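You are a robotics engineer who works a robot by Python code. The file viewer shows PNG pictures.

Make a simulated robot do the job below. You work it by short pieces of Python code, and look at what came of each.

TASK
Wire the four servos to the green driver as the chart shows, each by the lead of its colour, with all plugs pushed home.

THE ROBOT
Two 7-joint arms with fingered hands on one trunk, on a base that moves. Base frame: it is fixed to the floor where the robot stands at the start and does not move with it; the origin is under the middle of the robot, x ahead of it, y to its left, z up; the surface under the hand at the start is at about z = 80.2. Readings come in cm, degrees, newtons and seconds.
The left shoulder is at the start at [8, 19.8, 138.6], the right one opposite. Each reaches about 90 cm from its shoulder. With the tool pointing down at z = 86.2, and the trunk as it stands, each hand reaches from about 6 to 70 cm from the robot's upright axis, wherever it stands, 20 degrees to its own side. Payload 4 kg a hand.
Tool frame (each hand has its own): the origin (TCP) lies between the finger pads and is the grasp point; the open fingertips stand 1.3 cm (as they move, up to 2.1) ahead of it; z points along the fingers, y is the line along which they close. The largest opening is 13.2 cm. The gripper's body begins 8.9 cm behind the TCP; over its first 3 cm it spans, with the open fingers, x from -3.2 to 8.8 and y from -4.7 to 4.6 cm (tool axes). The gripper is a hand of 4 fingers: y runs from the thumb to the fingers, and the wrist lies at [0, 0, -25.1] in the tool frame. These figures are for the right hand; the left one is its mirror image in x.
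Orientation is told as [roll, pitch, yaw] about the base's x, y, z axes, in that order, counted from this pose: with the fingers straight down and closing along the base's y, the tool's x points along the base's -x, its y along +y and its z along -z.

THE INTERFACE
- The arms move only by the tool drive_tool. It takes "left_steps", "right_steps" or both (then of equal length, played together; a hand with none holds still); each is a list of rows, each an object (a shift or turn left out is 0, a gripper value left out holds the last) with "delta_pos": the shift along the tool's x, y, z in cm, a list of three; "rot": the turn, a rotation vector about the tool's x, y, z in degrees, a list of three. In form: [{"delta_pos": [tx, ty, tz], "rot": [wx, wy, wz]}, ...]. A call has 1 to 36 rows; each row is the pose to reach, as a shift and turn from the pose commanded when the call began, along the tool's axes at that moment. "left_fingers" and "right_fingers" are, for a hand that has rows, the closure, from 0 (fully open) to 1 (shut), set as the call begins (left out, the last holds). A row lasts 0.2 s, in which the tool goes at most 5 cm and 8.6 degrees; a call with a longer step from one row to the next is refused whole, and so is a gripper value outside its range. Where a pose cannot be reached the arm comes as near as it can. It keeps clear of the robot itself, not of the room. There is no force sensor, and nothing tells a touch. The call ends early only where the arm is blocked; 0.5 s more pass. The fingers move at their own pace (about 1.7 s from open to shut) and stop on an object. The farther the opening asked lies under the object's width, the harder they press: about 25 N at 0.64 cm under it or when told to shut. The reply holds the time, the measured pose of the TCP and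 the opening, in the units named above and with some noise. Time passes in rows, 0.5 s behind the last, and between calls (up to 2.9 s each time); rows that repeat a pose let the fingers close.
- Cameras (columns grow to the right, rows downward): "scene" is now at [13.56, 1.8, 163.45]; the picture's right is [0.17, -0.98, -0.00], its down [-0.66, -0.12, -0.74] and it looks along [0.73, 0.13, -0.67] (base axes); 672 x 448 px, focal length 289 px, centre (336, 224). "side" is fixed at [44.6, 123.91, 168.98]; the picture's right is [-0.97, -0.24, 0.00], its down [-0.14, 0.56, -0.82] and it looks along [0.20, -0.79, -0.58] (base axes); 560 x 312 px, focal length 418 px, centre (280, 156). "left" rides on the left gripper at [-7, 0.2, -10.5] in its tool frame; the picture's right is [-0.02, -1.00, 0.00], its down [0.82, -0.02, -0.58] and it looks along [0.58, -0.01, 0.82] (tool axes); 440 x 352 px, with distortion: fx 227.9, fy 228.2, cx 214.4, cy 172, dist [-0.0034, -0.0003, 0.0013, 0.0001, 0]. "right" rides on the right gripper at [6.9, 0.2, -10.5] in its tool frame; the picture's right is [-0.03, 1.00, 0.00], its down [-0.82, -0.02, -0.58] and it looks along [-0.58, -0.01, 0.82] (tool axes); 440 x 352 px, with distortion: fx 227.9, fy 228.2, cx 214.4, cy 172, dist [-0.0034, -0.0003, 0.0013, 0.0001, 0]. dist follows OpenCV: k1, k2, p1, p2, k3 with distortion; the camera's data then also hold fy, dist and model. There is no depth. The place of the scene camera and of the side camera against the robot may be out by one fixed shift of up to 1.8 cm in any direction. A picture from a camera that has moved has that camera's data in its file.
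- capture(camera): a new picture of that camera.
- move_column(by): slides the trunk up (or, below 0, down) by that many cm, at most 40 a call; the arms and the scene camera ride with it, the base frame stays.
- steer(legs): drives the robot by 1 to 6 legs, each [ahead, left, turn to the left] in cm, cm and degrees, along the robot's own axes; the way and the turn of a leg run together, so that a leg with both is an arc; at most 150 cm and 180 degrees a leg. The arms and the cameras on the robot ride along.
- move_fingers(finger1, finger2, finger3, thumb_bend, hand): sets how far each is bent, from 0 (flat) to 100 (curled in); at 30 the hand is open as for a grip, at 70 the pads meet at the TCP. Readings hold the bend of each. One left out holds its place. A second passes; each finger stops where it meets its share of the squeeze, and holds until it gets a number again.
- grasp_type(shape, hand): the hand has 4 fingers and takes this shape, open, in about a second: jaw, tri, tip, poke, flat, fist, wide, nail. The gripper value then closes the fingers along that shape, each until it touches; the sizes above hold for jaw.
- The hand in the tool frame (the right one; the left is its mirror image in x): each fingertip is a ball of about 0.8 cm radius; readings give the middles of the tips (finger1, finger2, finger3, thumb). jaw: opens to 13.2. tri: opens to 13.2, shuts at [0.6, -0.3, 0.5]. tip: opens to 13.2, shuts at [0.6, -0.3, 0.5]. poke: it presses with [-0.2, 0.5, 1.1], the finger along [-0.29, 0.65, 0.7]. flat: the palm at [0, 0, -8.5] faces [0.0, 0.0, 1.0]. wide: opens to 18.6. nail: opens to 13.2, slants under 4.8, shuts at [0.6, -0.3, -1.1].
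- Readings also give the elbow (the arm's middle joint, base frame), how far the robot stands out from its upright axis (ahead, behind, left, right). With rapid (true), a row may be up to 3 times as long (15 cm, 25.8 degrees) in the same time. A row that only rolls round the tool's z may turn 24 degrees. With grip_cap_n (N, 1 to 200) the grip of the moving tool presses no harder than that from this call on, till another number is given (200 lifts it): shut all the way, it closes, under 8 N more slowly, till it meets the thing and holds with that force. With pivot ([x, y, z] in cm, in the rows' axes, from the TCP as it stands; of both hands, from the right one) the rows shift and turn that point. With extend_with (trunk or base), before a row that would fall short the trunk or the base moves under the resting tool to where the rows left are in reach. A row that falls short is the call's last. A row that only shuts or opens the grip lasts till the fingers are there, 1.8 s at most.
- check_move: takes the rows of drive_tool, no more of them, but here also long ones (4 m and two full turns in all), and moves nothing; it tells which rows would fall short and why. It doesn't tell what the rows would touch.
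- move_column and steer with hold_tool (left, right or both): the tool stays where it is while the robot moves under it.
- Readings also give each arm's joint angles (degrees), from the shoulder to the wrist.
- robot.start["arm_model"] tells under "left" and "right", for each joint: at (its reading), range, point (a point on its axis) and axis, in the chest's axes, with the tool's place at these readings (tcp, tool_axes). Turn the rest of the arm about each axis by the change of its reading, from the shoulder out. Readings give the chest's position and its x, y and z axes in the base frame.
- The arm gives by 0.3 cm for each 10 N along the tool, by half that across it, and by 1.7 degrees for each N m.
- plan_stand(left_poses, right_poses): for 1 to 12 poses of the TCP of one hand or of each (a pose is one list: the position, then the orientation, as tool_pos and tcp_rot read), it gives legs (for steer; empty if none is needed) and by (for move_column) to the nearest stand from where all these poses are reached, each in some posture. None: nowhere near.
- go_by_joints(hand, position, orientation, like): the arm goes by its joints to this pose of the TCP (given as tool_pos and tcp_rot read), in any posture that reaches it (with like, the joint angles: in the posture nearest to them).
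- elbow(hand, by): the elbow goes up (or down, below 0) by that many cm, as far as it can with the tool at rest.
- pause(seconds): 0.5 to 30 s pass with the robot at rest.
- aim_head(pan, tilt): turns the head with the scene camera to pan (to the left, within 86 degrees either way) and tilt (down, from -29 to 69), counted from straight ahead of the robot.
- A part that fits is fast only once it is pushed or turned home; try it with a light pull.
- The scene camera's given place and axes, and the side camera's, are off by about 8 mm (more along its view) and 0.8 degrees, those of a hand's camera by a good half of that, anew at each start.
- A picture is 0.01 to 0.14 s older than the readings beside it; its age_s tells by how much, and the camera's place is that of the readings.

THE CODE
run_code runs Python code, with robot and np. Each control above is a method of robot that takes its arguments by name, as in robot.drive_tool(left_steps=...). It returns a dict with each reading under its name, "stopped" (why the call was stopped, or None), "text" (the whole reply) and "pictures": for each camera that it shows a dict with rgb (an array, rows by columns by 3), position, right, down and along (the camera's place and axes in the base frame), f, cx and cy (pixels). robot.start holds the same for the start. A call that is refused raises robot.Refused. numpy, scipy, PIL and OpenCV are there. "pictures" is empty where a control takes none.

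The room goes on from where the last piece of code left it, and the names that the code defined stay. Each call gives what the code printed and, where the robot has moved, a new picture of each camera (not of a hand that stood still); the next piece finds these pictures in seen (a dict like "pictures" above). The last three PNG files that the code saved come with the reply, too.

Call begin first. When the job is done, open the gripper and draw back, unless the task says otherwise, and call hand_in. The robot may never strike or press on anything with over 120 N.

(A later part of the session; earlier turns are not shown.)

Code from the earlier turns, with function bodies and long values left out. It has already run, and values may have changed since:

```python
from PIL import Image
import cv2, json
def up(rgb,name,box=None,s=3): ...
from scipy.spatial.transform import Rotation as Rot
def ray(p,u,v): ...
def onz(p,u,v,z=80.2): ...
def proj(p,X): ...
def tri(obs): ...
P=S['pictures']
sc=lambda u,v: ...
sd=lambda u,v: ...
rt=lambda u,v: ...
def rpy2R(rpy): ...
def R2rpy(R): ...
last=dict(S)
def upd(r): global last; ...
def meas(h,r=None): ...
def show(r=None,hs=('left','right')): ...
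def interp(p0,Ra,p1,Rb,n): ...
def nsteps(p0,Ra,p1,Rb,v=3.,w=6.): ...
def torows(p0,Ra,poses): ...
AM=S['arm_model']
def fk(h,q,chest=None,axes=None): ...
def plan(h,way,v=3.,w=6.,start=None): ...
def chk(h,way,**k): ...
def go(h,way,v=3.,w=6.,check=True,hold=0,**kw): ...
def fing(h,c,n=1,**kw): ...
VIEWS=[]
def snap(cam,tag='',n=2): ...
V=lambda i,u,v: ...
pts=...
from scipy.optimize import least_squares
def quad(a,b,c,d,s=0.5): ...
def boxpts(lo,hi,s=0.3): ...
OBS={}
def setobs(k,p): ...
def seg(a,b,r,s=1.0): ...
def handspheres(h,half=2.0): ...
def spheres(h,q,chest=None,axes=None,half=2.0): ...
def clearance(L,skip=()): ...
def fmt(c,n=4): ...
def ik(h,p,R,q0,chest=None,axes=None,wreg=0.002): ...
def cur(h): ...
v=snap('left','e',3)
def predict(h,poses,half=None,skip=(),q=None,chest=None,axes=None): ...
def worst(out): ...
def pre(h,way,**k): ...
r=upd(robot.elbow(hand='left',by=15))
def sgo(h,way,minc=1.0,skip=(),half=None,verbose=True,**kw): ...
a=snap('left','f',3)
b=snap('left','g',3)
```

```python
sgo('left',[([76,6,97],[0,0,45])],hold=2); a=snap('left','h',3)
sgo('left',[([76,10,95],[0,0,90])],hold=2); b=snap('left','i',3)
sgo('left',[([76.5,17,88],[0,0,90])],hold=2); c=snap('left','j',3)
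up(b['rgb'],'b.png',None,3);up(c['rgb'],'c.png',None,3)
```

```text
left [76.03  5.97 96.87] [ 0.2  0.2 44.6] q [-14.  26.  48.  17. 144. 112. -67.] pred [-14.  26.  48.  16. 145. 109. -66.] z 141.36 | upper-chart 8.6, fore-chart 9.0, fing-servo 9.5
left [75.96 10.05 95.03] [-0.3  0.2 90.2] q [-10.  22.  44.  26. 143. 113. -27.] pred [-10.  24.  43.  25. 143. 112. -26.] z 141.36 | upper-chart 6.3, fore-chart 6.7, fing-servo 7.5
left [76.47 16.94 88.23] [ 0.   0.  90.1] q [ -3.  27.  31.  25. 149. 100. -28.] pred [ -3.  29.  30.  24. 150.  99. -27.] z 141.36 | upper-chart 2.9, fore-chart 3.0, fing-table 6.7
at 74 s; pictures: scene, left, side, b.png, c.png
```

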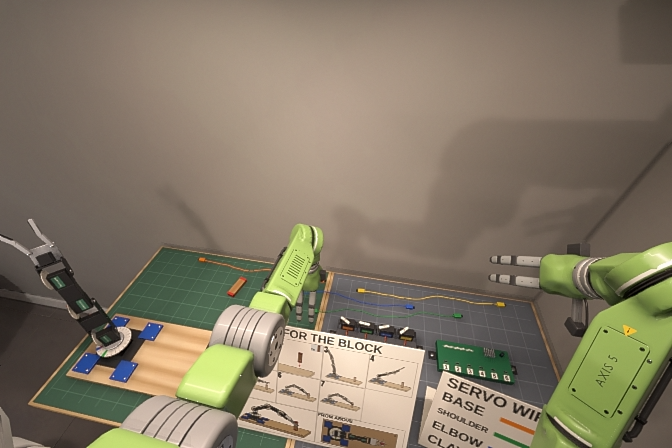

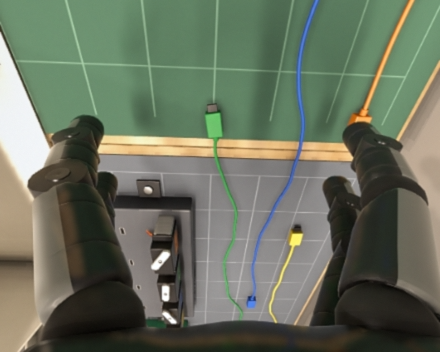

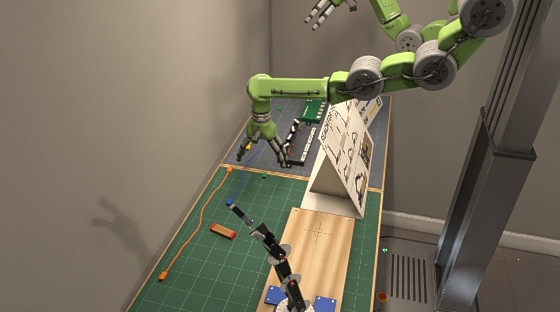

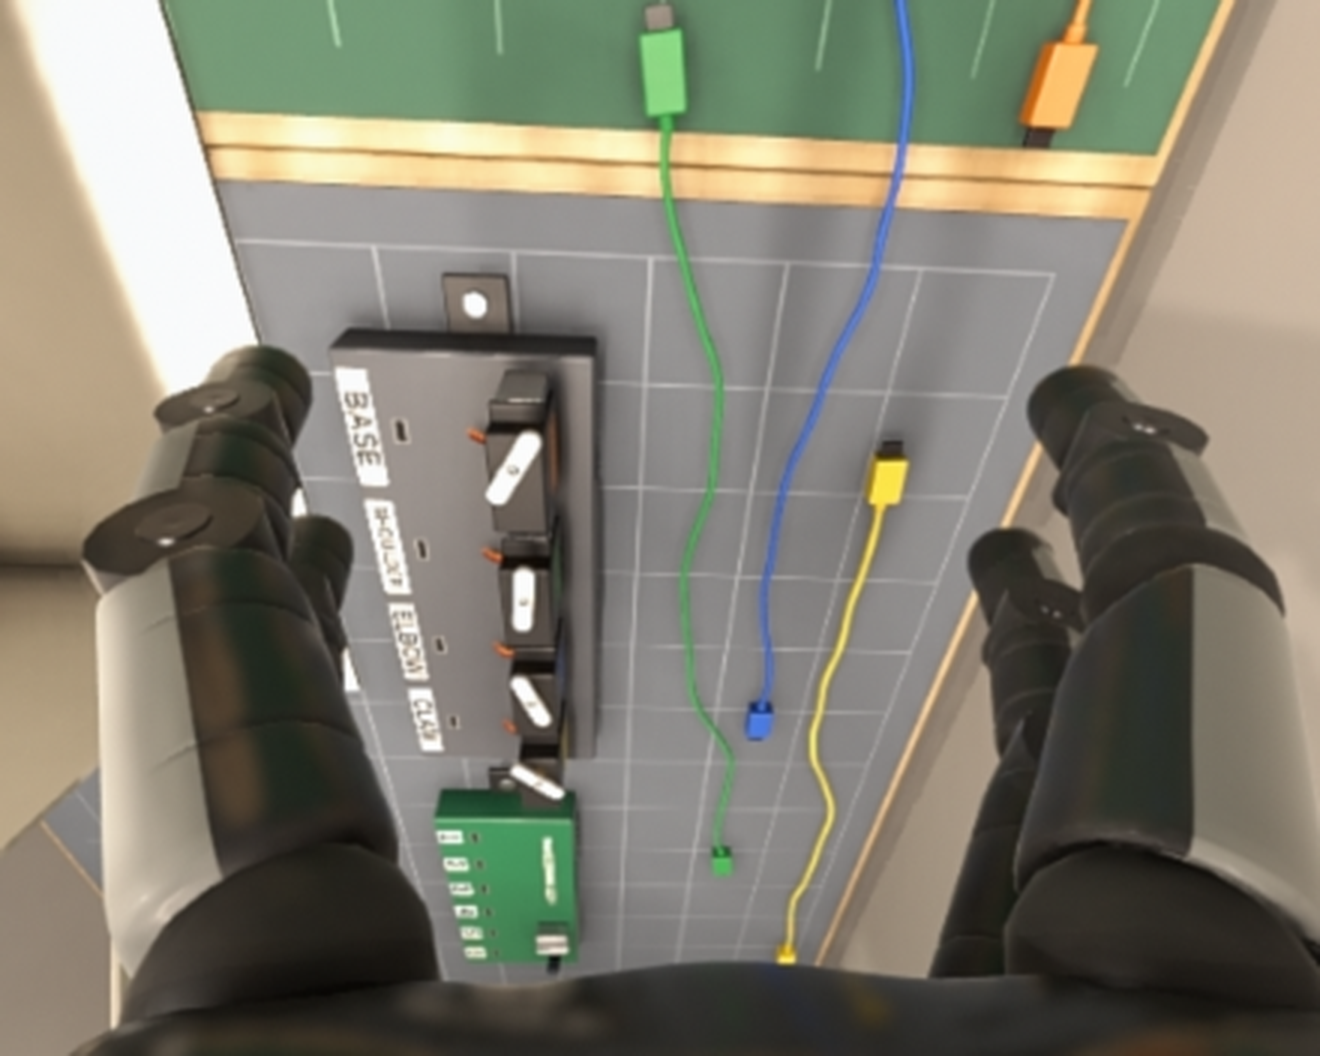

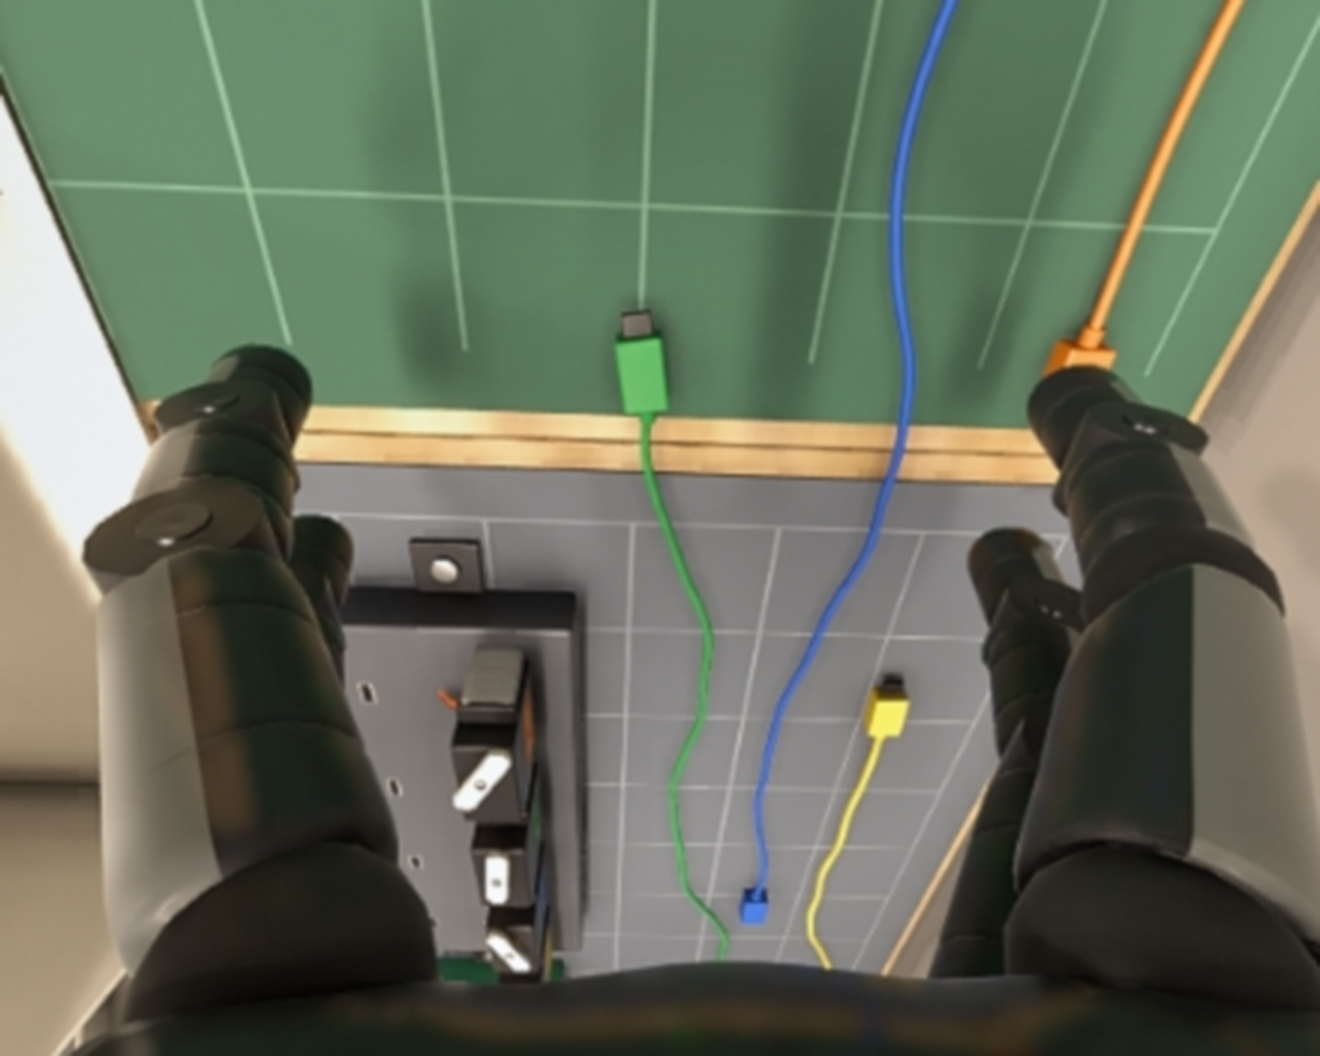

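```python
sgo('left',[([76.5,14,96],[0,0,90])],hold=1)
from scipy.ndimage import map_coordinates, gaussian_filter
CAL={'left':np.zeros(7),'right':np.zeros(7)}   # rotvec(rad), trans(cm) in camera axes, focal scale
def camRT(p,cal=None):
    R=np.stack([p['right'],p['down'],p['along']],1); R=Rot.from_matrix(R).as_matrix(); t=np.array(p['position'],float)
    if cal is None: cal=CAL.get(p.get('cam'),np.zeros(7))
    return R@Rot.from_rotvec(cal[:3]).as_matrix(), t+R@cal[3:6], 1+cal[6]
def cproj(p,X,cal=None):
    R,t,s=camRT(p,cal); c=(np.atleast_2d(X)-t)@R; x=c[:,0]/c[:,2]; y=c[:,1]/c[:,2]
    k1,k2,p1,p2,k3=p.get('dist',np.zeros(5)); r2=x*x+y*y; k=1+k1*r2+k2*r2*r2
    xd=x*k+2*p1*x*y+p2*(r2+2*x*x); yd=y*k+p1*(r2+2*y*y)+2*p2*x*y
    uv=np.c_[p['cx']+s*p['f']*xd,p['cy']+s*p.get('fy',p['f'])*yd]; uv[c[:,2]<=0.5]=-1e4
    return uv
def cv_(p,cal=None):
    R,t,s=camRT(p,cal); q=dict(p); q['right'],q['down'],q['along']=R.T; q['position']=t; q['f']=p['f']*s; q['fy']=p.get('fy',p['f'])*s; return q
# grid corners on grey mat
for i,u,v in ((8,1054,275),(8,651,259),(8,375,246),(0,505,218),(6,432,68),(6,445,235)):
    print(i,onz(*V(i,u,v)))
print(len(VIEWS),[v['tag'] for v in VIEWS])
```

```text
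left [76.66 13.83 96.07] [-0.1  0.  90.1] q [ -6.  22.  45.  27. 142. 115. -32.] pred [ -6.  23.  45.  25. 142. 114. -32.] z 141.36 | upper-chart 6.7, fore-chart 7.2, fing-servo 9.5
8 [91.04 10.29 80.2 ]
8 [76.26 10.44 80.2 ]
8 [66.4  10.63 80.2 ]
0 [90.76 10.05 80.2 ]
6 [80.55 10.06 80.2 ]
6 [75.61 10.21 80.2 ]
10 ['srv_hi', 'b', 'c', 'd', 'e', 'f', 'g', 'h', 'i', 'j']
at 75 s; pictures: scene, left, side
```

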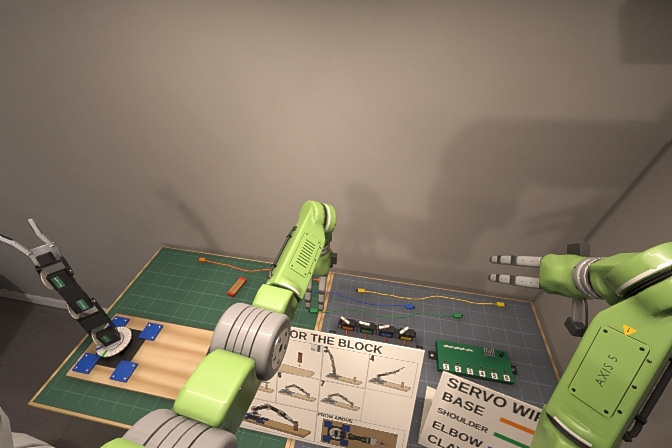

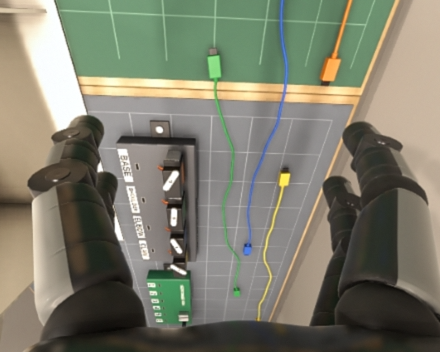

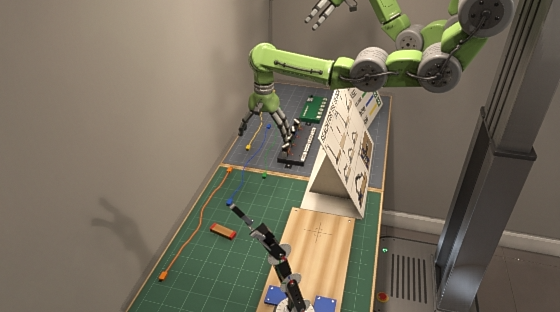

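```python
# grid params: x0,y0,ang,spacing,z, green y0, green x0
G=np.array([91.0,10.3,0.,5.,80.2,21.,91.0])
def gpt(G,m,a,b):
    # m=0 grey: a index toward -x, b toward -y ; m=1 green: b toward +y
    c,s=np.cos(G[2]),np.sin(G[2])
    lx=-a*G[3]; ly=np.where(m==0,-b*G[3],b*G[3])
    ox=np.where(m==0,G[0],G[6]); oy=np.where(m==0,G[1],G[5])
    return np.c_[ox+c*lx-s*ly,oy+s*lx+c*ly,np.full(len(a),G[4])]
print(onz(*V(9,645,205)),onz(*V(9,1214,231)))
G[5]=onz(*V(9,645,205))[1]
def gridsamples():
    L=[]
    for m,nb in ((0,12),(1,6)):
        for a in range(0,7):
            for b in np.arange(0.2,nb,0.2):
                if abs(b-round(b))>0.1: L.append((m,a,b,0))
        for b in range(0,nb+1):
            for a in np.arange(0.2,6,0.2):
                if abs(a-round(a))>0.1: L.append((m,a,b,1))
    return np.array(L)
GS=gridsamples()
def fmask(p):
    m=np.ones((352,440),np.uint8)
    cv2.fillPoly(m,[np.array([(15,352),(18,170),(45,120),(80,108),(110,120),(125,180),(152,310),(305,310),(318,175),(338,120),(370,112),(408,135),(440,190),(440,352)])],0)
    return m
def detect(p,G,win,cal=None,mask=None):
    g=gaussian_filter(p['rgb'].mean(2),0.5); m,a,b,d=GS.T
    X=gpt(G,m,a,b); X2=gpt(G,m,a+0.05*(d==1),b+0.05*(d==0))
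    u=cproj(p,X,cal); u2=cproj(p,X2,cal); t=u2-u; nt=np.linalg.norm(t,axis=1); t/=nt[:,None]+1e-9; n=np.c_[-t[:,1],t[:,0]]
    ok=(u[:,0]>8)&(u[:,0]<431)&(u[:,1]>8)&(u[:,1]<343)&(np.linalg.norm(X-p['position'],axis=1)<60)
    for lo,hi in (((62,-44.5),(76,10)),((40,-60),(62,90)),((40,27),(67,90))):
        ok&=~((X[:,0]>lo[0])&(X[:,0]<hi[0])&(X[:,1]>lo[1])&(X[:,1]<hi[1]))
    M=fmask(p) if mask is None else mask; out=[]
    s=np.arange(-win-3,win+3.01,0.25)
    for i in np.where(ok)[0]:
        if not M[int(u[i,1]),int(u[i,0])]: continue
        pr=np.mean([map_coordinates(g,[u[i,1]+s*n[i,1]+k*t[i,1],u[i,0]+s*n[i,0]+k*t[i,0]],order=3,prefilter=False,mode='nearest') for k in(-1,0,1)],0)
        rid=pr[10:-10]-np.maximum(pr[:-20],pr[20:]); j=np.argmax(rid)
        if rid[j]<5 or j<2 or j>len(rid)-3: continue
        j+=10
        if abs(pr[j-10]-pr[j+10])>0.35*rid[j-10]: continue
        seg_=pr[j-10:j+11]-np.linspace(pr[j-10],pr[j+10],21); seg_=np.maximum(seg_-0.3*seg_.max(),0); c=(seg_*s[j-10:j+11]).sum()/seg_.sum()
        q=u[i]+c*n[i]; col=p['rgb'][int(round(q[1])),int(round(q[0]))]
        if GS[i,0]==0 and col.max()-col.min()>25: continue
        out.append((i,*q,*n[i]))
    return np.array(out).reshape(-1,5)
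def gres(p,D,G,cal):
    i=D[:,0].astype(int); m,a,b,d=GS[i].T
    return ((cproj(p,gpt(G,m,a,b),cal)-D[:,1:3])*D[:,3:5]).sum(1)
def calib(views,G,cams,wins=(7,3,2),fixG=False):
    for win in wins:
        Ds=[detect(p,G,win) for p in views]
        def unpack(x):
            C=dict(CAL)
            for k,c in enumerate(cams): C[c]=x[7+7*k:14+7*k]
            return (G if fixG else x[:7]),C
        def f(x):
            g,C=unpack(x); return np.concatenate([gres(p,D,g,C[p['cam']]) for p,D in zip(views,Ds) if len(D)]+[(x[:7]-G)*1e-3])
        x0=np.r_[G,np.concatenate([CAL[c] for c in cams])]
        s=least_squares(f,x0,loss='cauchy',f_scale=max(0.15,win/8),x_scale='jac')
        G,C=unpack(s.x); CAL.update(C)
        print(win,'G',np.round(G,3).tolist(),{c:(np.degrees(CAL[c][:3]).round(2).tolist(),CAL[c][3:].round(3).tolist()) for c in cams})
    print([ (p['id'],len(D),round(float(np.median(np.abs(gres(p,D,G,CAL[p['cam']])))),2)) for p,D in zip(views,Ds) if len(D)])
    return G
G=calib(VIEWS,G,['left'])
```

```text
[76.44 20.44 80.2 ] [91.03 20.25 80.2 ]
7 G [90.842, 10.476, -0.014, 5.002, 80.501, 20.456, 90.982] {'left': ([0.09, 0.25, 0.19], [-0.52, 0.137, -0.611, -0.003])}
3 G [90.858, 10.465, -0.014, 5.003, 80.464, 20.458, 91.003] {'left': ([0.07, 0.24, 0.2], [-0.505, 0.103, -0.594, -0.003])}
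2 G [90.865, 10.461, -0.014, 5.004, 80.46, 20.456, 91.006] {'left': ([0.06, 0.24, 0.21], [-0.5, 0.094, -0.584, -0.003])}
[(0, 196, 0.15), (1, 178, 0.16), (2, 164, 0.11), (3, 301, 0.19), (4, 223, 0.15), (5, 176, 0.17), (6, 80, 0.1), (7, 108, 0.27), (8, 159, 0.18), (9, 124, 0.19)]
at 75 s; pictures: none, as the robot has not moved
```

```python
def viewfix(p,G,win=2,prior=(0.003,0.1)):
    D=detect(p,G,win); c0=CAL[p['cam']]
    def f(x): return np.r_[gres(p,D,G,c0+np.r_[x,0])/0.1, x[:3]/prior[0], x[3:]/prior[1]]
    s=least_squares(f,np.zeros(6),loss='soft_l1',f_scale=1.5)
    return s.x,np.median(np.abs(s.fun[:-6]))*0.1,len(D)
for p in VIEWS:
    x,m,n=viewfix(p,G); R,t,_=camRT(p,np.zeros(7))
    Rt=p['left_R']; 
    print(p['id'],'rot',np.degrees(R@x[:3]).round(2),'tr',(R@x[3:]).round(2),'res %.2f'%m,n,'| cam in tool',Rt.T@(t-p['left_p']),Rot.from_matrix(Rt.T@R).as_rotvec(degrees=True))
```

```text
0 rot [ 0.11 -0.06  0.02] tr [ 0.01 -0.08 -0.07] res 0.10 196 | cam in tool [ -6.93   0.23 -10.52] [-27.16  28.11 -88.25]
1 rot [ 0.23 -0.14 -0.04] tr [-0.14 -0.2   0.02] res 0.06 178 | cam in tool [ -7.01   0.29 -10.48] [-27.18  28.08 -88.31]
2 rot [ 0.06 -0.12  0.06] tr [-0.12 -0.06 -0.01] res 0.06 164 | cam in tool [ -7.04   0.28 -10.46] [-27.46  28.12 -88.21]
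3 rot [ 0.08 -0.24  0.13] tr [-0.14 -0.11  0.05] res 0.06 301 | cam in tool [ -7.03   0.23 -10.42] [-27.45  28.08 -88.3 ]
4 rot [0.12 0.09 0.05] tr [ 0.06 -0.06 -0.07] res 0.10 222 | cam in tool [ -7.05   0.17 -10.63] [-27.3   28.07 -88.31]
5 rot [ 0.02 -0.14  0.03] tr [-0.07 -0.05 -0.05] res 0.07 176 | cam in tool [ -7.07   0.19 -10.55] [-27.4   27.87 -88.36]
6 rot [ 0.11 -0.16 -0.02] tr [-0.09 -0.06 -0.03] res 0.05 80 | cam in tool [ -6.96   0.37 -10.54] [-27.24  28.19 -88.25]
7 rot [ 0.03 -0.08 -0.05] tr [-0.    0.02  0.01] res 0.05 107 | cam in tool [ -6.92   0.14 -10.62] [-27.46  27.95 -88.46]
8 rot [-0.02 -0.09  0.07] tr [-0.07 -0.09 -0.05] res 0.07 160 | cam in tool [ -6.99   0.15 -10.67] [-27.32  27.88 -88.28]
9 rot [ 0.17 -0.03 -0.03] tr [-0.04 -0.04  0.08] res 0.06 125 | cam in tool [ -7.02   0.13 -10.44] [-27.43  28.13 -88.27]
at 75 s; pictures: none, as the robot has not moved
```

```python
Ds=[detect(p,G,2) for p in VIEWS]
def gpt2(g,m,a,b):
    ang=np.where(m==0,g[2],g[7]); c,s=np.cos(ang),np.sin(ang)
    lx=-a*g[3]; ly=np.where(m==0,-b*g[8],b*g[8])
    ox=np.where(m==0,g[0],g[6]); oy=np.where(m==0,g[1],g[5])
    return np.c_[ox+c*lx-s*ly,oy+s*lx+c*ly,np.where(m==0,g[4],g[9])]
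def run(free_intr,perview,usetcp=False):
    def f(x,det=False):
        g=x[:10];cal=x[10:17];it=x[17:21];out=[]
        for k,(p,D) in enumerate(zip(VIEWS,Ds)):
            q=dict(p); q['cx']=p['cx']+it[0]; q['cy']=p['cy']+it[1]; q['fy']=p['fy']+it[2]; q['dist']=p['dist']+np.array([it[3],0,0,0,0])
            c=cal+(np.r_[x[21+6*k:27+6*k],0] if perview else 0)
            i=D[:,0].astype(int); m,a,b,d=GS[i].T
            out.append(((cproj(q,gpt2(g,m,a,b),c)-D[:,1:3])*D[:,3:5]).sum(1)/0.1)
        if det: return out
        out.append(it/(np.array([5,5,3,.05]) if free_intr else 1e-6))
        if perview: out.append(x[21:]/np.tile([.0015]*3+[.05]*3,len(VIEWS))*3)
        return np.concatenate(out)
    x0=np.r_[G,G[2],G[3],G[4],CAL['left'],np.zeros(4),np.zeros(6*len(VIEWS) if perview else 0)]
    s=least_squares(f,x0,loss='soft_l1',f_scale=1.,x_scale='jac')
    print('g',s.x[:10].round(3).tolist(),'cal',np.degrees(s.x[10:13]).round(2),s.x[13:17].round(3).tolist(),'intr',s.x[17:21].round(3).tolist())
    print([round(float(np.median(np.abs(o)))*.1,2) for o in f(s.x,True)])
    if perview: print(np.c_[np.degrees(s.x[21:].reshape(-1,6)[:,:3]),s.x[21:].reshape(-1,6)[:,3:]])
    return s
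s=run(False,False); s=run(True,False); s=run(True,True)
```

```text
g [90.825, 10.485, -0.014, 4.987, 80.489, 20.456, 90.962, -0.014, 5.006, 80.478] cal [0.07 0.26 0.21] [-0.524, 0.109, -0.57, -0.004] intr [-0.0, -0.0, -0.0, -0.0]
[0.17, 0.15, 0.1, 0.2, 0.17, 0.13, 0.09, 0.27, 0.19, 0.14]
g [90.823, 10.474, -0.014, 4.987, 80.456, 20.444, 90.964, -0.014, 5.006, 80.443] cal [0.14 0.26 0.22] [-0.523, 0.083, -0.526, -0.003] intr [-0.059, -0.405, -0.147, -0.0]
[0.16, 0.16, 0.11, 0.17, 0.17, 0.15, 0.09, 0.29, 0.19, 0.13]
g [90.798, 10.452, -0.016, 4.978, 80.566, 20.42, 90.944, -0.016, 4.987, 80.599] cal [0.07 0.12 0.26] [-0.533, 0.164, -0.707, 0.001] intr [-0.463, 0.27, -0.092, -0.0]
[0.09, 0.06, 0.06, 0.06, 0.09, 0.07, 0.05, 0.04, 0.07, 0.06]
[[ 0.03 -0.03  0.02 -0.01 -0.03  0.01]
 [-0.06 -0.07  0.11  0.02  0.02 -0.05]
 [-0.    0.   -0.04 -0.03  0.01 -0.01]
 [ 0.08  0.1  -0.07  0.01  0.01 -0.1 ]
 [-0.02 -0.   -0.01 -0.   -0.    0.03]
 [ 0.01  0.05 -0.    0.   -0.02  0.04]
 [-0.01 -0.07 -0.02  0.02 -0.    0.03]
 [ 0.   -0.01  0.09 -0.02 -0.06 -0.02]
 [-0.09  0.02 -0.02 -0.    0.    0.05]
 [ 0.07  0.01  0.08  0.    0.05 -0.02]]
at 75 s; pictures: none, as the robot has not moved
```

```python
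def crop(p,X,half=20,s=10,lines=(),uv=None,gain=1.0):
    c=np.round(cproj(p,np.array(X,float))[0] if uv is None else uv).astype(int); x0,y0=c[0]-half,c[1]-half
    M=np.array([[s,0,(-x0+.5)*s-.5],[0,s,(-y0+.5)*s-.5]],float)
    rgb=np.asarray(p['rgb'],np.float32)
    if gain!=1: rgb=255*(rgb/255)**(1/gain)
    im=np.clip(cv2.warpAffine(rgb,M,(2*half*s,2*half*s),flags=cv2.INTER_CUBIC),0,255).astype(np.uint8)
    for L,col in lines:
        for a,b in L:
            u=cproj(p,np.array([a,b]))@M[:,:2].T+M[:,2]
            if np.abs(u).max()<5e3: cv2.line(im,tuple(np.round(u[0]*16).astype(int).tolist()),tuple(np.round(u[1]*16).astype(int).tolist()),col,1,cv2.LINE_AA,4)
    cv2.putText(im,'%s (%d,%d) x%d'%(p.get('id',''),x0,y0,s),(3,12),0,0.45,(255,0,255),1)
    return im
def sheet(ims,name='a.png',n=4):
    H=max(i.shape[0] for i in ims);W=max(i.shape[1] for i in ims)
    ims=[np.pad(i,((0,H-i.shape[0]),(0,W-i.shape[1]),(0,0))) for i in ims]
    n=min(n,len(ims)); ims=ims+[np.zeros_like(ims[0])]*(-len(ims)%n)
    Image.fromarray(np.vstack([np.hstack(ims[i:i+n]) for i in range(0,len(ims),n)])).save(name)
def ctri(obs): return tri([(cv_(p),u,v) for p,u,v in obs])
LM={}
for k,o in pts.items():
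    if all('cam' in p for p,u,v in o) and len(o)>1: LM[k]=ctri(o)[0]
for k,v in LM.items(): print(k,v)
ims=[crop(VIEWS[i],LM['grL'],24,8) for i in (6,7,8,9)]+[crop(VIEWS[i],LM[k],24,8) for i,k in ((8,'orR'),(8,'yeL'),(5,'yeL'),(5,'blL'))]
sheet(ims)
```

```text
chartBaseBR [ 60.35 -12.78  80.61]
c2TL [ 45.97 -16.37  80.78]
c2baseBL [ 59.19 -19.08  81.1 ]
screwSL [69.38  8.99 81.02]
screwSR [ 69.02 -17.41  81.18]
screwDL [ 67.94 -21.02  81.05]
sBASE [66.33  4.52 82.54]
sSH [66.25 -1.28 82.52]
sEL [66.18 -7.09 82.68]
sCL [ 66.15 -12.85  82.95]
d1 [ 65.98 -24.05  83.18]
d3 [ 65.84 -30.62  82.73]
d4 [ 65.86 -33.81  82.75]
d6 [ 65.69 -40.43  82.42]
hornB [71.34  5.43 86.88]
hornC [ 71.1  -11.98  86.95]
grL [75.97 16.44 81.14]
grR [ 82.19 -30.07  81.39]
blL [83.05 32.14 80.98]
blR [ 82.92 -14.79  80.88]
yeL [86.31  1.79 81.3 ]
yeR [ 88.98 -45.01  81.22]
orR [88.47 16.37 80.97]
tabMid [93.49 13.69 79.78]
wallshadowR [ 58.91  21.08 155.22]
at 75 s; pictures: a.png
```

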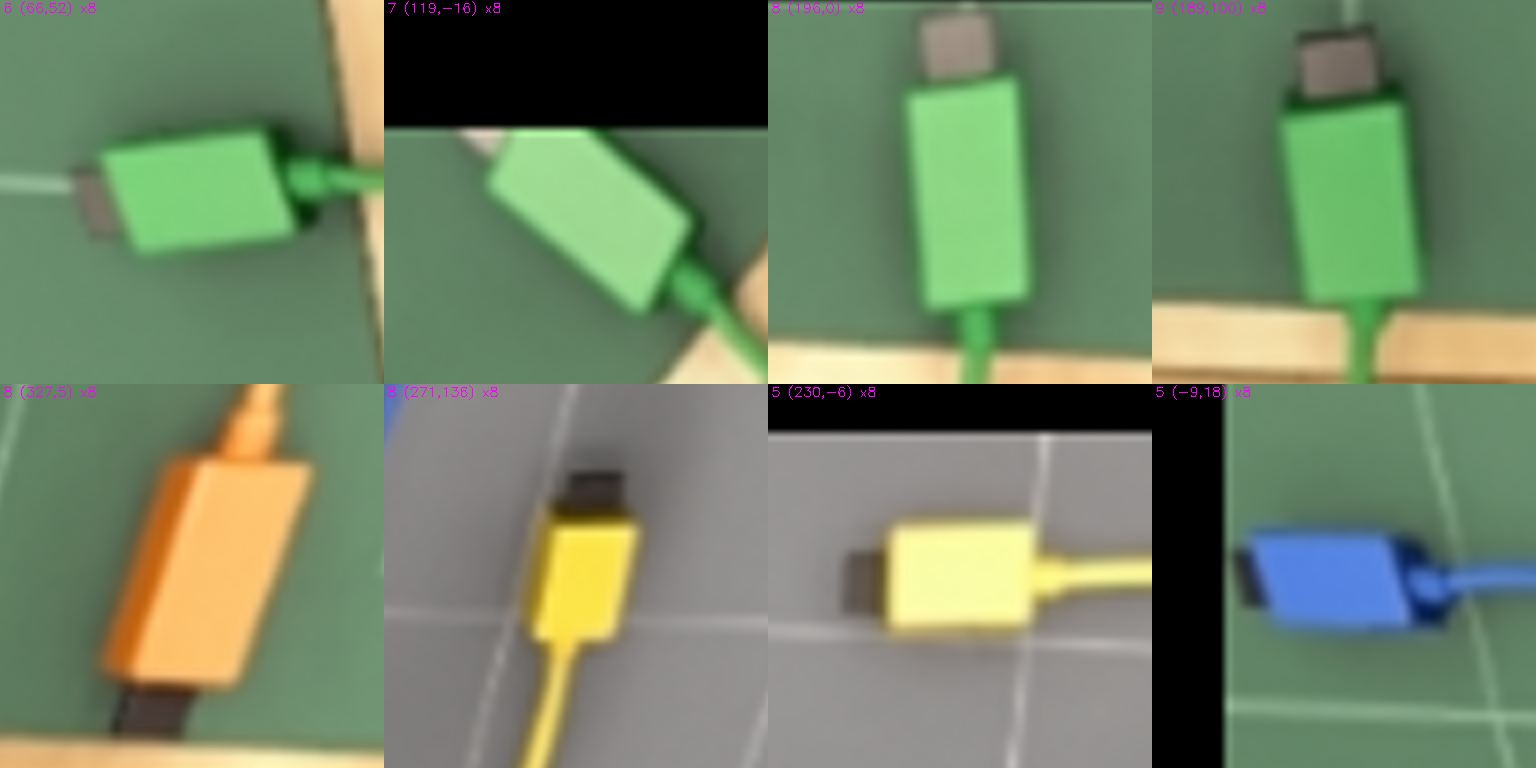

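```python
def px(i,x0,y0,s,ox,oy): return lambda u,v:(VIEWS[i],x0+(u-ox+.5)/s-.5,y0+(v-oy+.5)/s-.5)
a=px(8,196,0,8,768,0);b=px(9,189,100,8,1152,0);c=px(6,66,52,8,0,0)
cs=[ctri(o) for o in ([a(906,94),b(1282,120),c(138,255)],[a(1018,78),b(1405,103),c(102,153)],[a(1030,298),b(1421,292),c(263,129)],[a(924,310),b(1305,303),c(296,233)],[a(920,17),b(1298,43),c(91,238)],[a(990,10),b(1375,37),c(72,172)])]
for x in cs: print(x)
X=[x[0] for x in cs]; print([round(np.linalg.norm(X[i]-X[j]),2) for i,j in((0,1),(1,2),(2,3),(3,0),(4,5))])
def onzc(o,z): return onz(cv_(o[0]),o[1],o[2],z)
o=px(8,327,5,8,0,384); Y=[onzc(o(*q),81.25) for q in ((195,460),(313,467),(238,686),(130,682))]; print(np.array(Y),[round(np.linalg.norm(Y[i]-Y[(i+1)%4]),2) for i in range(4)])
print('bottom',[onzc(o(*q),80.46) for q in ((168,462),(103,675))])
o=px(5,230,-6,8,768,384); Y=[onzc(o(*q),81.25) for q in ((893,525),(1036,521),(1034,624),(889,630))]; print(np.array(Y),[round(np.linalg.norm(Y[i]-Y[(i+1)%4]),2) for i in range(4)])
p=VIEWS[9]; im=cv2.resize(p['rgb'],None,fx=3,fy=3,interpolation=cv2.INTER_CUBIC).clip(0,255).astype(np.uint8)
for t in p['left_tips']:
    Xw=p['left_p']+p['left_R']@t
    for cal,col in ((CAL['left'],(255,0,0)),(np.zeros(7),(0,255,255))):
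        R,tt,_=camRT(p,cal); d=Xw-tt; d/=np.linalg.norm(d); e1=np.cross(d,[0,0,1]);e1/=np.linalg.norm(e1);e2=np.cross(d,e1)
        th=np.linspace(0,6.28,40); u=(cproj(p,Xw+0.8*(np.outer(np.cos(th),e1)+np.outer(np.sin(th),e2)),cal)+.5)*3-.5
        cv2.polylines(im,[np.round(u).astype(np.int32)],True,col,1)
Image.fromarray(im[300:700]).save('a.png')
```

```text
(array([75.3 , 17.32, 81.33]), [[-0.2, 0.6], [-0.3, -0.3], [-0.4, -0.4]])
(array([76.53, 17.5 , 81.27]), [[-0.3, 0.6], [-0.5, -0.2], [-0.5, -0.7]])
(array([76.82, 15.39, 81.26]), [[-0.1, 0.5], [-0.2, -0.3], [-0.3, -0.2]])
(array([75.57, 15.23, 81.27]), [[-0.0, 0.5], [-0.0, -0.3], [-0.2, -0.0]])
(array([75.44, 18.03, 81.06]), [[-0.1, 0.7], [-0.4, -0.3], [-0.4, -0.3]])
(array([76.23, 18.1 , 80.99]), [[-0.0, 0.9], [-0.3, -0.4], [-0.4, -0.2]])
[np.float64(1.25), np.float64(2.14), np.float64(1.26), np.float64(2.11), np.float64(0.79)]
[[87.86 17.53 81.25]
 [89.24 17.51 81.25]
 [89.22 15.32 81.25]
 [87.89 15.32 81.25]] [np.float64(1.38), np.float64(2.19), np.float64(1.33), np.float64(2.21)]
bottom [array([87.95, 17.51, 80.46]), array([87.93, 15.33, 80.46])]
[[87.04  2.88 81.25]
 [87.15  0.69 81.25]
 [85.81  0.57 81.25]
 [85.67  2.83 81.25]] [np.float64(2.19), np.float64(1.35), np.float64(2.26), np.float64(1.38)]
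at 75 s; pictures: a.png
```

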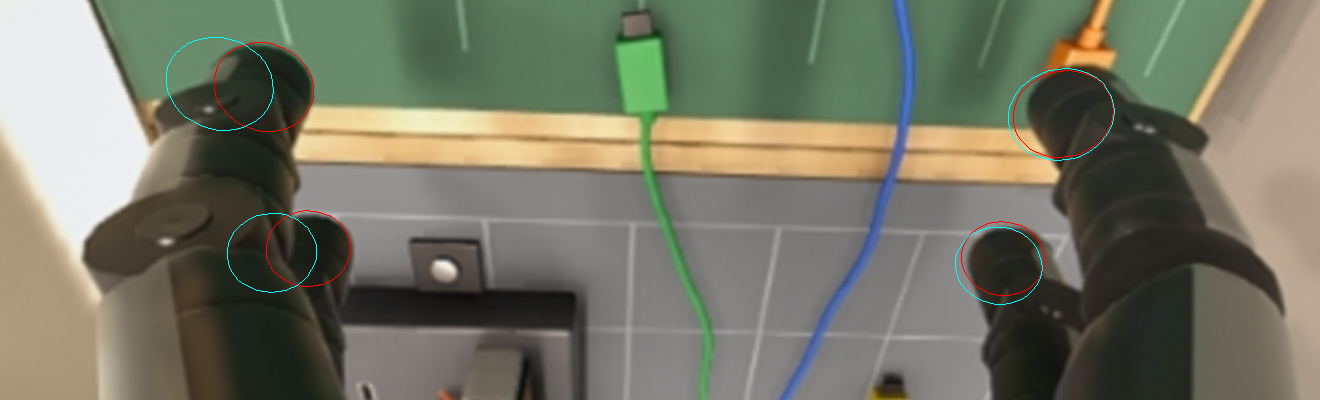

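```python
def rodr(a,t):
    K=np.array([[0,-a[2],a[1]],[a[2],0,-a[0]],[-a[1],a[0],0]]); return np.eye(3)+np.sin(t)*K+(1-np.cos(t))*K@K
AX={h:np.array(AM[h]['axis'])/np.linalg.norm(AM[h]['axis'],axis=1)[:,None] for h in AM}
PT={h:np.array(AM[h]['point']) for h in AM}
def fk(h,q,chest=None,axes=None):
    m=AM[h]; R=np.eye(3); t=np.zeros(3); pts=[]
    for i in range(7):
        pt=PT[h][i]; pts.append(R@pt+t); Ri=rodr(AX[h][i],np.radians(q[i]-m['at'][i])); t=t+R@(pt-Ri@pt); R=R@Ri
    p=R@np.array(m['tcp'])+t; R=R@np.array(m['tool_axes']).T
    c=np.array(last['chest position'] if chest is None else chest,float); A=np.array(last['chest axes']).T if axes is None else axes
    return A@p+c, A@R, np.array(pts)@A.T+c
def Rz(d): return rodr(np.array([0,0,1.]),np.radians(d))
def wrap(a): return (a+180)%360-180
def angabout(a,u,v):
    u=u-a*(a@u); v=v-a*(a@v); return np.degrees(np.arctan2(a@np.cross(u,v),u@v))
def aik(h,p,R,chest,axes,q4s=np.arange(2,130,4.)):
    "all solutions over sampled joint 4"
    m=AM[h]; rng=np.array(m['range']); at=np.array(m['at'])
    pc=axes.T@(p-np.array(chest)); Rc=axes.T@R; w=pc-25.13*Rc[:,2]-PT[h][1]
    az=np.degrees(np.arctan2(w[1],w[0])); q1=az if h=='left' else -az
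    rr=np.hypot(w[0],w[1]); D=np.hypot(rr,w[2]); th=np.degrees(np.arctan2(rr,-w[2])); out=[]
    if abs(q1)>106: return out
    for q4 in q4s:
        v=17.18+30.73*np.exp(1j*np.radians(q4-18.85)); L=abs(v); d=np.degrees(np.angle(v))
        c=(D*D-16.8**2-L*L)/(2*16.8*L)
        if abs(c)>1: continue
        for sg in(1,-1):
            e=sg*np.degrees(np.arccos(c)); q3=e-d-12.2
            q2=th-np.degrees(np.angle(16.8+L*np.exp(1j*np.radians(e))))
            if not(rng[1,0]<q2<rng[1,1] and rng[2,0]<q3<rng[2,1]): continue
            R4=np.eye(3)
            for i,qq in enumerate((q1,q2,q3,q4)): R4=R4@rodr(AX[h][i],np.radians(qq-at[i]))
            M=R4.T@Rc@np.array(m['tool_axes']); a5,a6,a7=AX[h][4:]; tg=M@a7
            k=a5@a6; al=(a5@tg-k*(a6@a7))/(1-k*k); be=(a6@a7-k*(a5@tg))/(1-k*k); g2=(1-al*al-be*be-2*al*be*k)/(1-k*k)
            if g2<0: continue
            for s2 in(1,-1):
                z=al*a5+be*a6+s2*np.sqrt(g2)*np.cross(a5,a6); d6=angabout(a6,a7,z); d5=angabout(a5,z,tg)
                N=(rodr(a5,np.radians(d5))@rodr(a6,np.radians(d6))).T@M; d7=angabout(a7,np.array([1.,0,0]),N@np.array([1.,0,0]))
                q=np.r_[q1,q2,q3,q4,wrap(at[4:]+[d5,d6,d7])]
                if np.all(q>rng[:,0]) and np.all(q<rng[:,1]): out.append(q)
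    return out
p,R=meas('left'); sol=aik('left',p,R,last['chest position'],np.array(last['chest axes']).T,[last['left_joint angles'][3]]); print(np.array(sol),last['left_joint angles'])
def armclear(h,q,chest,axes):
    p,R,pt=fk(h,q,chest,axes); s=np.vstack([seg(pt[1],pt[2],6.3,2),seg(pt[2],pt[3],6.0,1.5),seg(pt[3],pt[4],5.0),seg(pt[4],pt[5],4.5),seg(pt[5],p-19*R[:,2],4.8)])
    return min(np.min(OBS[o].query(s[:,:3])[0]-s[:,3]) for o in('chart','chart2','kit'))
def stand_table(h,p,R,xs,ys,hd=0,z=143,q4s=(8,14,20,26,32,40)):
    print('   x:',list(xs))
    for y in ys:
        row=[]
        for x in xs:
            ch=np.array([x+.4,y,z]); A=Rz(hd); sol=[q for q in aik(h,p,R,ch,A,q4s) if q[2]>0]
            c=[armclear(h,q,ch,A) for q in sol]
            row.append('%4.1f/%4.1f'%(max(c),min(c)) if c else '    -    ')
        print('%4d'%y,' '.join(row))
SK={'BASE':[66.3,4.5,82.3],'SH':[66.25,-1.3,82.3],'EL':[66.2,-7.1,82.3],'CL':[66.1,-12.9,82.3]}
for lean in (20,30):
    R=rpy2R([0,lean,0]); p=np.array(SK['BASE'])+[0,0,1.6]-R@np.array([-1.8,0,.5]); print('left BASE lean',lean); stand_table('left',p,R,range(10,34,3),(-10,0,10,20))
```

```text
[[  -6.06   23.78   43.33   26.8    38.09 -114.89 -135.68]
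 [  -6.06   23.78   43.33   26.8   141.94  114.89  -31.83]] [-6.2, 22.3, 45.1, 26.8, 141.7, 115.2, -31.9]
left BASE lean 20
   x: [10, 13, 16, 19, 22, 25, 28, 31]
 -10     -      2.0/-0.2  1.4/-1.5  1.1/-1.9  1.1/-1.9  1.2/-1.8  1.5/-1.6  1.9/-1.2
   0     -      3.4/ 2.0  2.0/-0.9  1.5/-1.5  1.3/-1.8  1.4/-1.8  1.6/-1.7  1.9/-1.4
  10     -         -         -      2.8/ 0.4  2.2/-1.0  1.9/-1.4  2.0/-1.6  2.1/-1.7
  20     -         -         -         -         -      4.0/ 1.1  3.1/-0.6  2.8/-1.0
left BASE lean 30
   x: [10, 13, 16, 19, 22, 25, 28, 31]
 -10     -         -         -      2.2/-1.5  1.5/-2.3  1.3/-2.6  1.3/-2.6  1.6/-2.4
   0     -         -         -      3.4/ 1.0  2.1/-1.7  1.6/-2.3  1.5/-2.5  1.6/-2.4
  10     -         -         -         -         -      3.1/-0.5  2.5/-1.1  2.4/-1.3
  20     -         -         -         -         -         -         -      4.9/ 2.3
at 75 s; pictures: none, as the robot has not moved
```

```python
def armsph(pt):
    return np.vstack([seg(pt[1],pt[2],5.8,2),seg(pt[2],pt[3],5.3,1.5),seg(pt[3],pt[4],4.4)]), seg(pt[4],pt[5],4.0)
def spheres(h,q,chest=None,axes=None,half=2.0):
    p,R,pt=fk(h,q,chest,axes)
    L={k:np.c_[v[:,:3]@R.T+p,v[:,3]] for k,v in handspheres(h,half).items()}
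    L['upper'],L['fore']=armsph(pt); return L
def armclear(h,q,chest,axes):
    p,R,pt=fk(h,q,chest,axes); s=np.vstack([*armsph(pt),seg(pt[5],p-19*R[:,2],4.7)])
    return min(np.min(OBS[o].query(s[:,:3])[0]-s[:,3]) for o in('chart','chart2','kit'))
print('left pick green L'); R=rpy2R([0,0,98]); stand_table('left',np.array([75.7,18.9,80.5]),R,range(14,36,3),(0,5,10,15,20,25))
print('left pick x=88.5'); R=rpy2R([0,0,90]); stand_table('left',np.array([88.5,16,80.5]),R,range(24,38,2),(-10,-5,0,5,10,15))
R=rpy2R([0,20,0])@np.diag([-1,-1,1.])
for k in ('BASE','SH','CL'):
    p=np.array(SK[k])+[0,0,1.7]-R@np.array([1.8,0,.5]); print('right',k,R2rpy(R)); stand_table('right',p,R,range(11,36,3),(-10,-5,0,5,10,15,20))
print(np.array(aik('right',p,R,[14,0,143],np.eye(3),[14])))
```

```text
left pick green L
   x: [14, 17, 20, 23, 26, 29, 32, 35]
   0     -      1.7/-0.9  1.0/-2.4  0.7/-2.7  0.7/-2.7  0.9/-2.6  1.3/-2.2  1.8/-1.7
   5     -      1.9/-0.7  1.1/-2.3  0.8/-2.7  0.7/-2.8  0.9/-2.6  1.3/-2.3  1.8/-1.8
  10     -      2.4/ 0.3  1.3/-2.1  1.0/-2.6  0.9/-2.7  1.0/-2.6  1.3/-2.3  1.8/-1.9
  15     -         -      1.9/-1.4  1.3/-2.2  1.1/-2.5  1.1/-2.7  1.3/-2.6  1.7/-2.3
  20     -         -      3.1/ 0.7  1.8/-1.9  1.3/-2.5  1.2/-2.7  1.3/-2.5  1.7/-1.9
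  25     -         -         -      3.0/ 0.6  2.0/-1.6  1.8/-1.5  1.9/-1.0  2.3/-0.3
left pick x=88.5
   x: [24, 26, 28, 30, 32, 34, 36]
 -10     -         -         -      9.3/ 5.5  8.5/ 3.3  8.1/ 2.6  7.9/ 2.3
  -5     -         -     10.6/ 8.5  9.0/ 4.2  8.3/ 3.0  7.9/ 2.4  7.7/ 2.1
   0     -         -     10.9/ 9.7  9.1/ 5.2  8.3/ 3.1  8.0/ 2.5  7.8/ 2.2
   5     -         -         -      9.6/ 5.8  8.7/ 3.5  8.3/ 2.7  8.0/ 2.4
  10     -         -         -     10.9/ 8.8  9.5/ 4.4  8.9/ 3.4  8.6/ 2.8
  15     -         -         -         -     11.0/ 8.0  9.9/ 4.6  9.3/ 3.8
right BASE [  0. -20. 180.]
   x: [11, 14, 17, 20, 23, 26, 29, 32, 35]
 -10     -         -         -         -      5.1/ 3.6  4.0/ 0.3  3.5/-0.4  3.3/-0.5  3.4/-0.3
  -5     -         -         -      4.2/ 2.3  3.3/-0.0  3.0/-0.7  2.9/-1.1  2.9/-1.1  3.1/-0.9
   0     -         -      3.9/ 2.0  2.9/-0.2  2.5/-0.7  2.4/-1.0  2.5/-1.0  2.8/-1.1  3.2/-0.9
   5     -         -      2.8/-0.1  2.3/-0.8  2.1/-1.1  2.1/-1.2  2.3/-1.0  2.7/-0.8  3.1/-0.3
  10     -      3.0/ 0.8  2.3/-0.7  1.9/-1.1  1.9/-1.3  2.0/-1.2  2.2/-1.0  2.6/-0.6  3.2/-0.1
  15     -      2.5/-0.3  2.0/-1.0  1.7/-1.3  1.7/-1.3  1.9/-1.2  2.2/-0.9  2.6/-0.5  2.1/ 0.1
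  20  3.6/ 2.3  2.3/-0.5  1.8/-1.1  1.6/-1.4  1.7/-1.4  1.9/-1.2  2.2/-0.9  2.6/-0.4  2.2/ 0.2
right SH [  0. -20. 180.]
   x: [11, 14, 17, 20, 23, 26, 29, 32, 35]
 -10     -         -         -      3.9/ 1.5  3.1/-0.1  2.9/-0.7  2.8/-0.8  3.0/-0.5  3.4/ 0.1
  -5     -         -      3.6/ 1.3  2.8/-0.3  2.4/-0.8  2.4/-1.0  2.5/-1.0  2.8/-0.9  3.2/-0.6
   0     -      4.0/ 2.6  2.7/-0.3  2.2/-0.9  2.1/-1.1  2.1/-1.2  2.3/-1.0  2.7/-0.7  3.2/-0.3
   5     -      2.9/ 0.6  2.2/-0.7  1.9/-1.2  1.8/-1.3  1.9/-1.2  2.2/-1.0  2.6/-0.6  2.6/-0.1
  10     -      2.4/-0.3  1.9/-1.0  1.7/-1.3  1.7/-1.3  1.9/-1.2  2.2/-0.9  2.6/-0.5  2.1/ 0.1
  15  3.5/ 2.2  2.2/-0.6  1.8/-1.1  1.6/-1.4  1.7/-1.4  1.8/-1.2  2.2/-0.9  2.7/-0.4  2.2/ 0.2
  20  3.4/ 2.1  2.2/-0.6  1.8/-1.2  1.6/-1.4  1.6/-1.4  1.8/-1.2  2.2/-0.9  2.7/-0.4  2.2/ 0.3
right CL [  0. -20. 180.]
   x: [11, 14, 17, 20, 23, 26, 29, 32, 35]
 -10     -      4.5/ 3.3  4.0/ 2.4  3.9/ 2.4  4.1/ 2.7  4.4/ 3.0  4.8/ 3.5  5.2/ 4.0  5.8/ 4.6
  -5     -      3.4/ 1.4  3.0/ 1.0  3.0/ 1.1  3.1/ 1.2  3.3/ 1.5  3.7/ 2.0  4.2/ 2.5  4.5/ 3.1
   0  3.9/ 2.7  2.6/ 0.2  2.2/-0.2  2.1/-0.2  2.2/-0.1  2.5/ 0.1  2.8/ 0.5  3.3/ 0.9  3.0/ 1.5
   5  3.3/ 1.6  2.2/-0.5  1.8/-1.0  1.7/-1.2  1.7/-1.2  1.9/-1.0  2.3/-0.7  2.2/-0.2  1.8/ 0.4
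  10  3.3/ 1.6  2.2/-0.6  1.7/-1.2  1.6/-1.4  1.6/-1.4  1.8/-1.2  2.2/-0.9  2.7/-0.4  2.2/ 0.3
  15  3.2/ 3.2  2.4/-0.4  1.9/-1.1  1.7/-1.3  1.7/-1.4  1.9/-1.2  2.2/-0.9  2.6/-0.5  2.1/ 0.1
  20     -      2.8/ 0.5  2.1/-0.8  1.8/-1.2  1.8/-1.3  1.9/-1.2  2.2/-1.0  2.6/-0.6  2.6/-0.1
[[  -7.59   29.19   27.47   14.     38.3  -110.32  132.86]
 [  -7.59   29.19   27.47   14.    146.91  110.31 -118.54]]
at 75 s; pictures: none, as the robot has not moved
```

```python
def vline(p,uv1,uv2):
    o,d1=ray(p,*uv1); o,d2=ray(p,*uv2); d=(d1[:2]/np.linalg.norm(d1[:2])+d2[:2]/np.linalg.norm(d2[:2])); return o[:2],d/np.linalg.norm(d)
Ls=[vline(P['scene'],(668,62),(530,255)),vline(P['side'],(270,5),(271.5,78)),vline(seen['scene'],(668,143),(540,288))]
A=sum(np.eye(2)-np.outer(d,d) for o,d in Ls); b=sum((np.eye(2)-np.outer(d,d))@o for o,d in Ls); print('corner',np.linalg.solve(A,b))
print('table corner',onz(P['scene'],523.5,263.5),onz(P['side'],272,83),onz(seen['scene'],535,303))
up(seen['scene']['rgb'],'a.png',(440,200,672,448),4)
```

```text
corner [ 93.15 -54.61]
table corner [ 94.59 -55.04  80.2 ] [ 93.49 -57.34  80.2 ] [ 93.8  -55.66  80.2 ]
at 75 s; pictures: a.png
```

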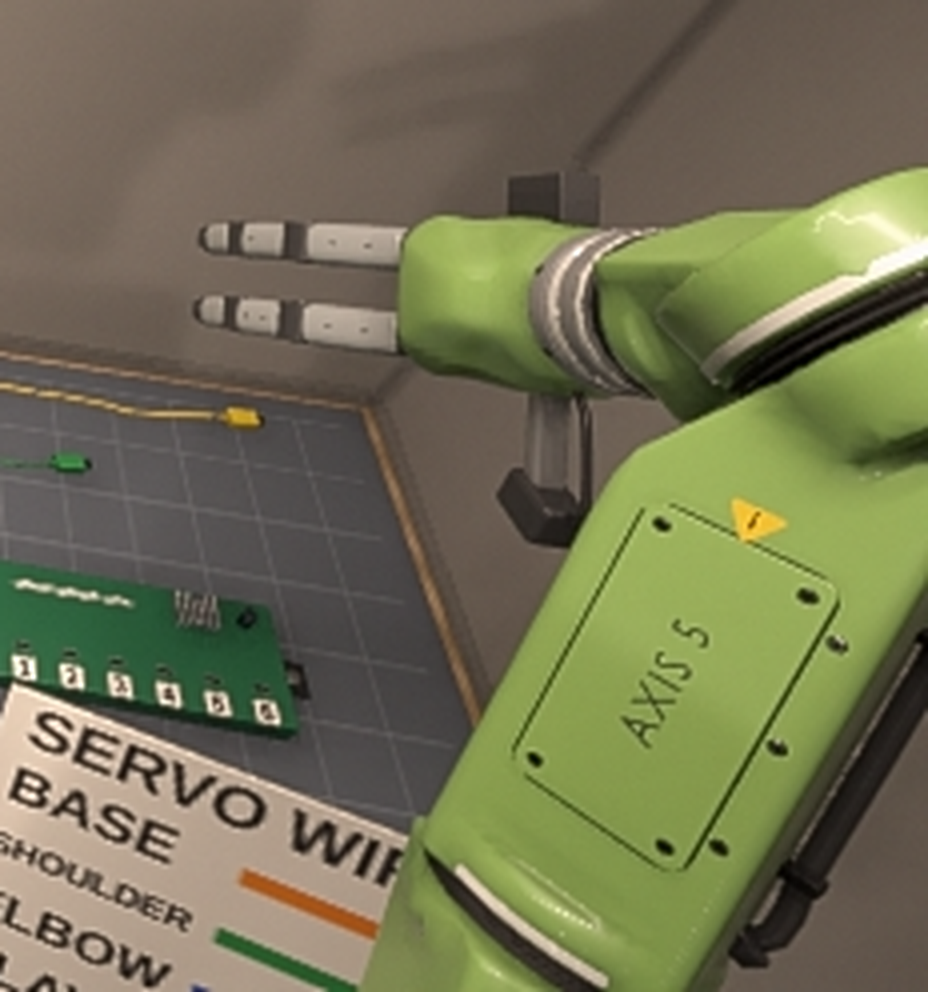

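```python
WALLX=93.4; WALLY=-55.3
def Rax(ax,d): return Rot.from_euler(ax,d,degrees=True).as_matrix()
def toolR(h,z,camdir):
    z=np.array(z,float); z/=np.linalg.norm(z); c=np.array(camdir,float); c-=z*(z@c); c/=np.linalg.norm(c)
    x=c if h=='right' else -c
    return np.stack([x,np.cross(z,x),z],1)
r=sgo('left',[([76,14,108],[0,0,90]),([72,16,120],toolR('left',[.64,0,-.77],[0,1,0]))])
r=upd(robot.move_column(by=last['trunk travel left (down, up)'][1]-0.1)); 
r=upd(robot.steer(legs=[[-16,6,0]])); show()
A=np.array(last['chest axes']).T
for h,p,cd in (('left',[50,22,120],[0,1,0]),('right',[50,-14,120],[-1,0.0,0])):
    R=toolR(h,[.64,0,-.77],cd); sol=[q for q in aik(h,np.array(p,float),R,last['chest position'],A,[50,60,70,80]) if q[5]<0]; print(h,R2rpy(R)); print(np.array(sol).round(0))
    q0=np.array(last[h+'_joint angles']); q1=sol[0]
    print(np.array([fk(h,q0+(q1-q0)*t)[0] for t in np.linspace(0,1,9)]).round(0).tolist())
```

```text
left [ 71.84  16.17 120.  ] [-39.2  -0.4  89.6] q [ -6. -25.  85.  75. 136. 118. -36.] pred [ -6. -25.  84.  76. 137. 117. -35.] z 140.57 | fing-chart 9.7, fing-wall 14.9, body-chart 16.9
t 81.0 stopped None base [-1.38, 5.93, -0.3] chest [-1.45, 6.06, 142.01]
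  left [55.79, 22.25, 121.71] [-39.7, -0.1, 89.8] open 13.2 elb [15.78, 24.53, 121.98] q [-5.9, -25.0, 85.5, 75.1, 136.3, 118.2, -35.9]
  right [53.37, -25.85, 121.68] [0.1, -39.9, 0.0] open 13.2 elb [17.45, -18.24, 118.7] q [21.7, -13.8, 67.5, 89.3, 145.9, 132.1, 28.3]
left [-39.73   0.    90.  ]
[]
Traceback (most recent call last):
  File "code29", line 14, in <module>
    q0=np.array(last[h+'_joint angles']); q1=sol[0]
                                             ~~~^^^
IndexError: list index out of range
at 81 s; pictures: scene, right, left, side
```

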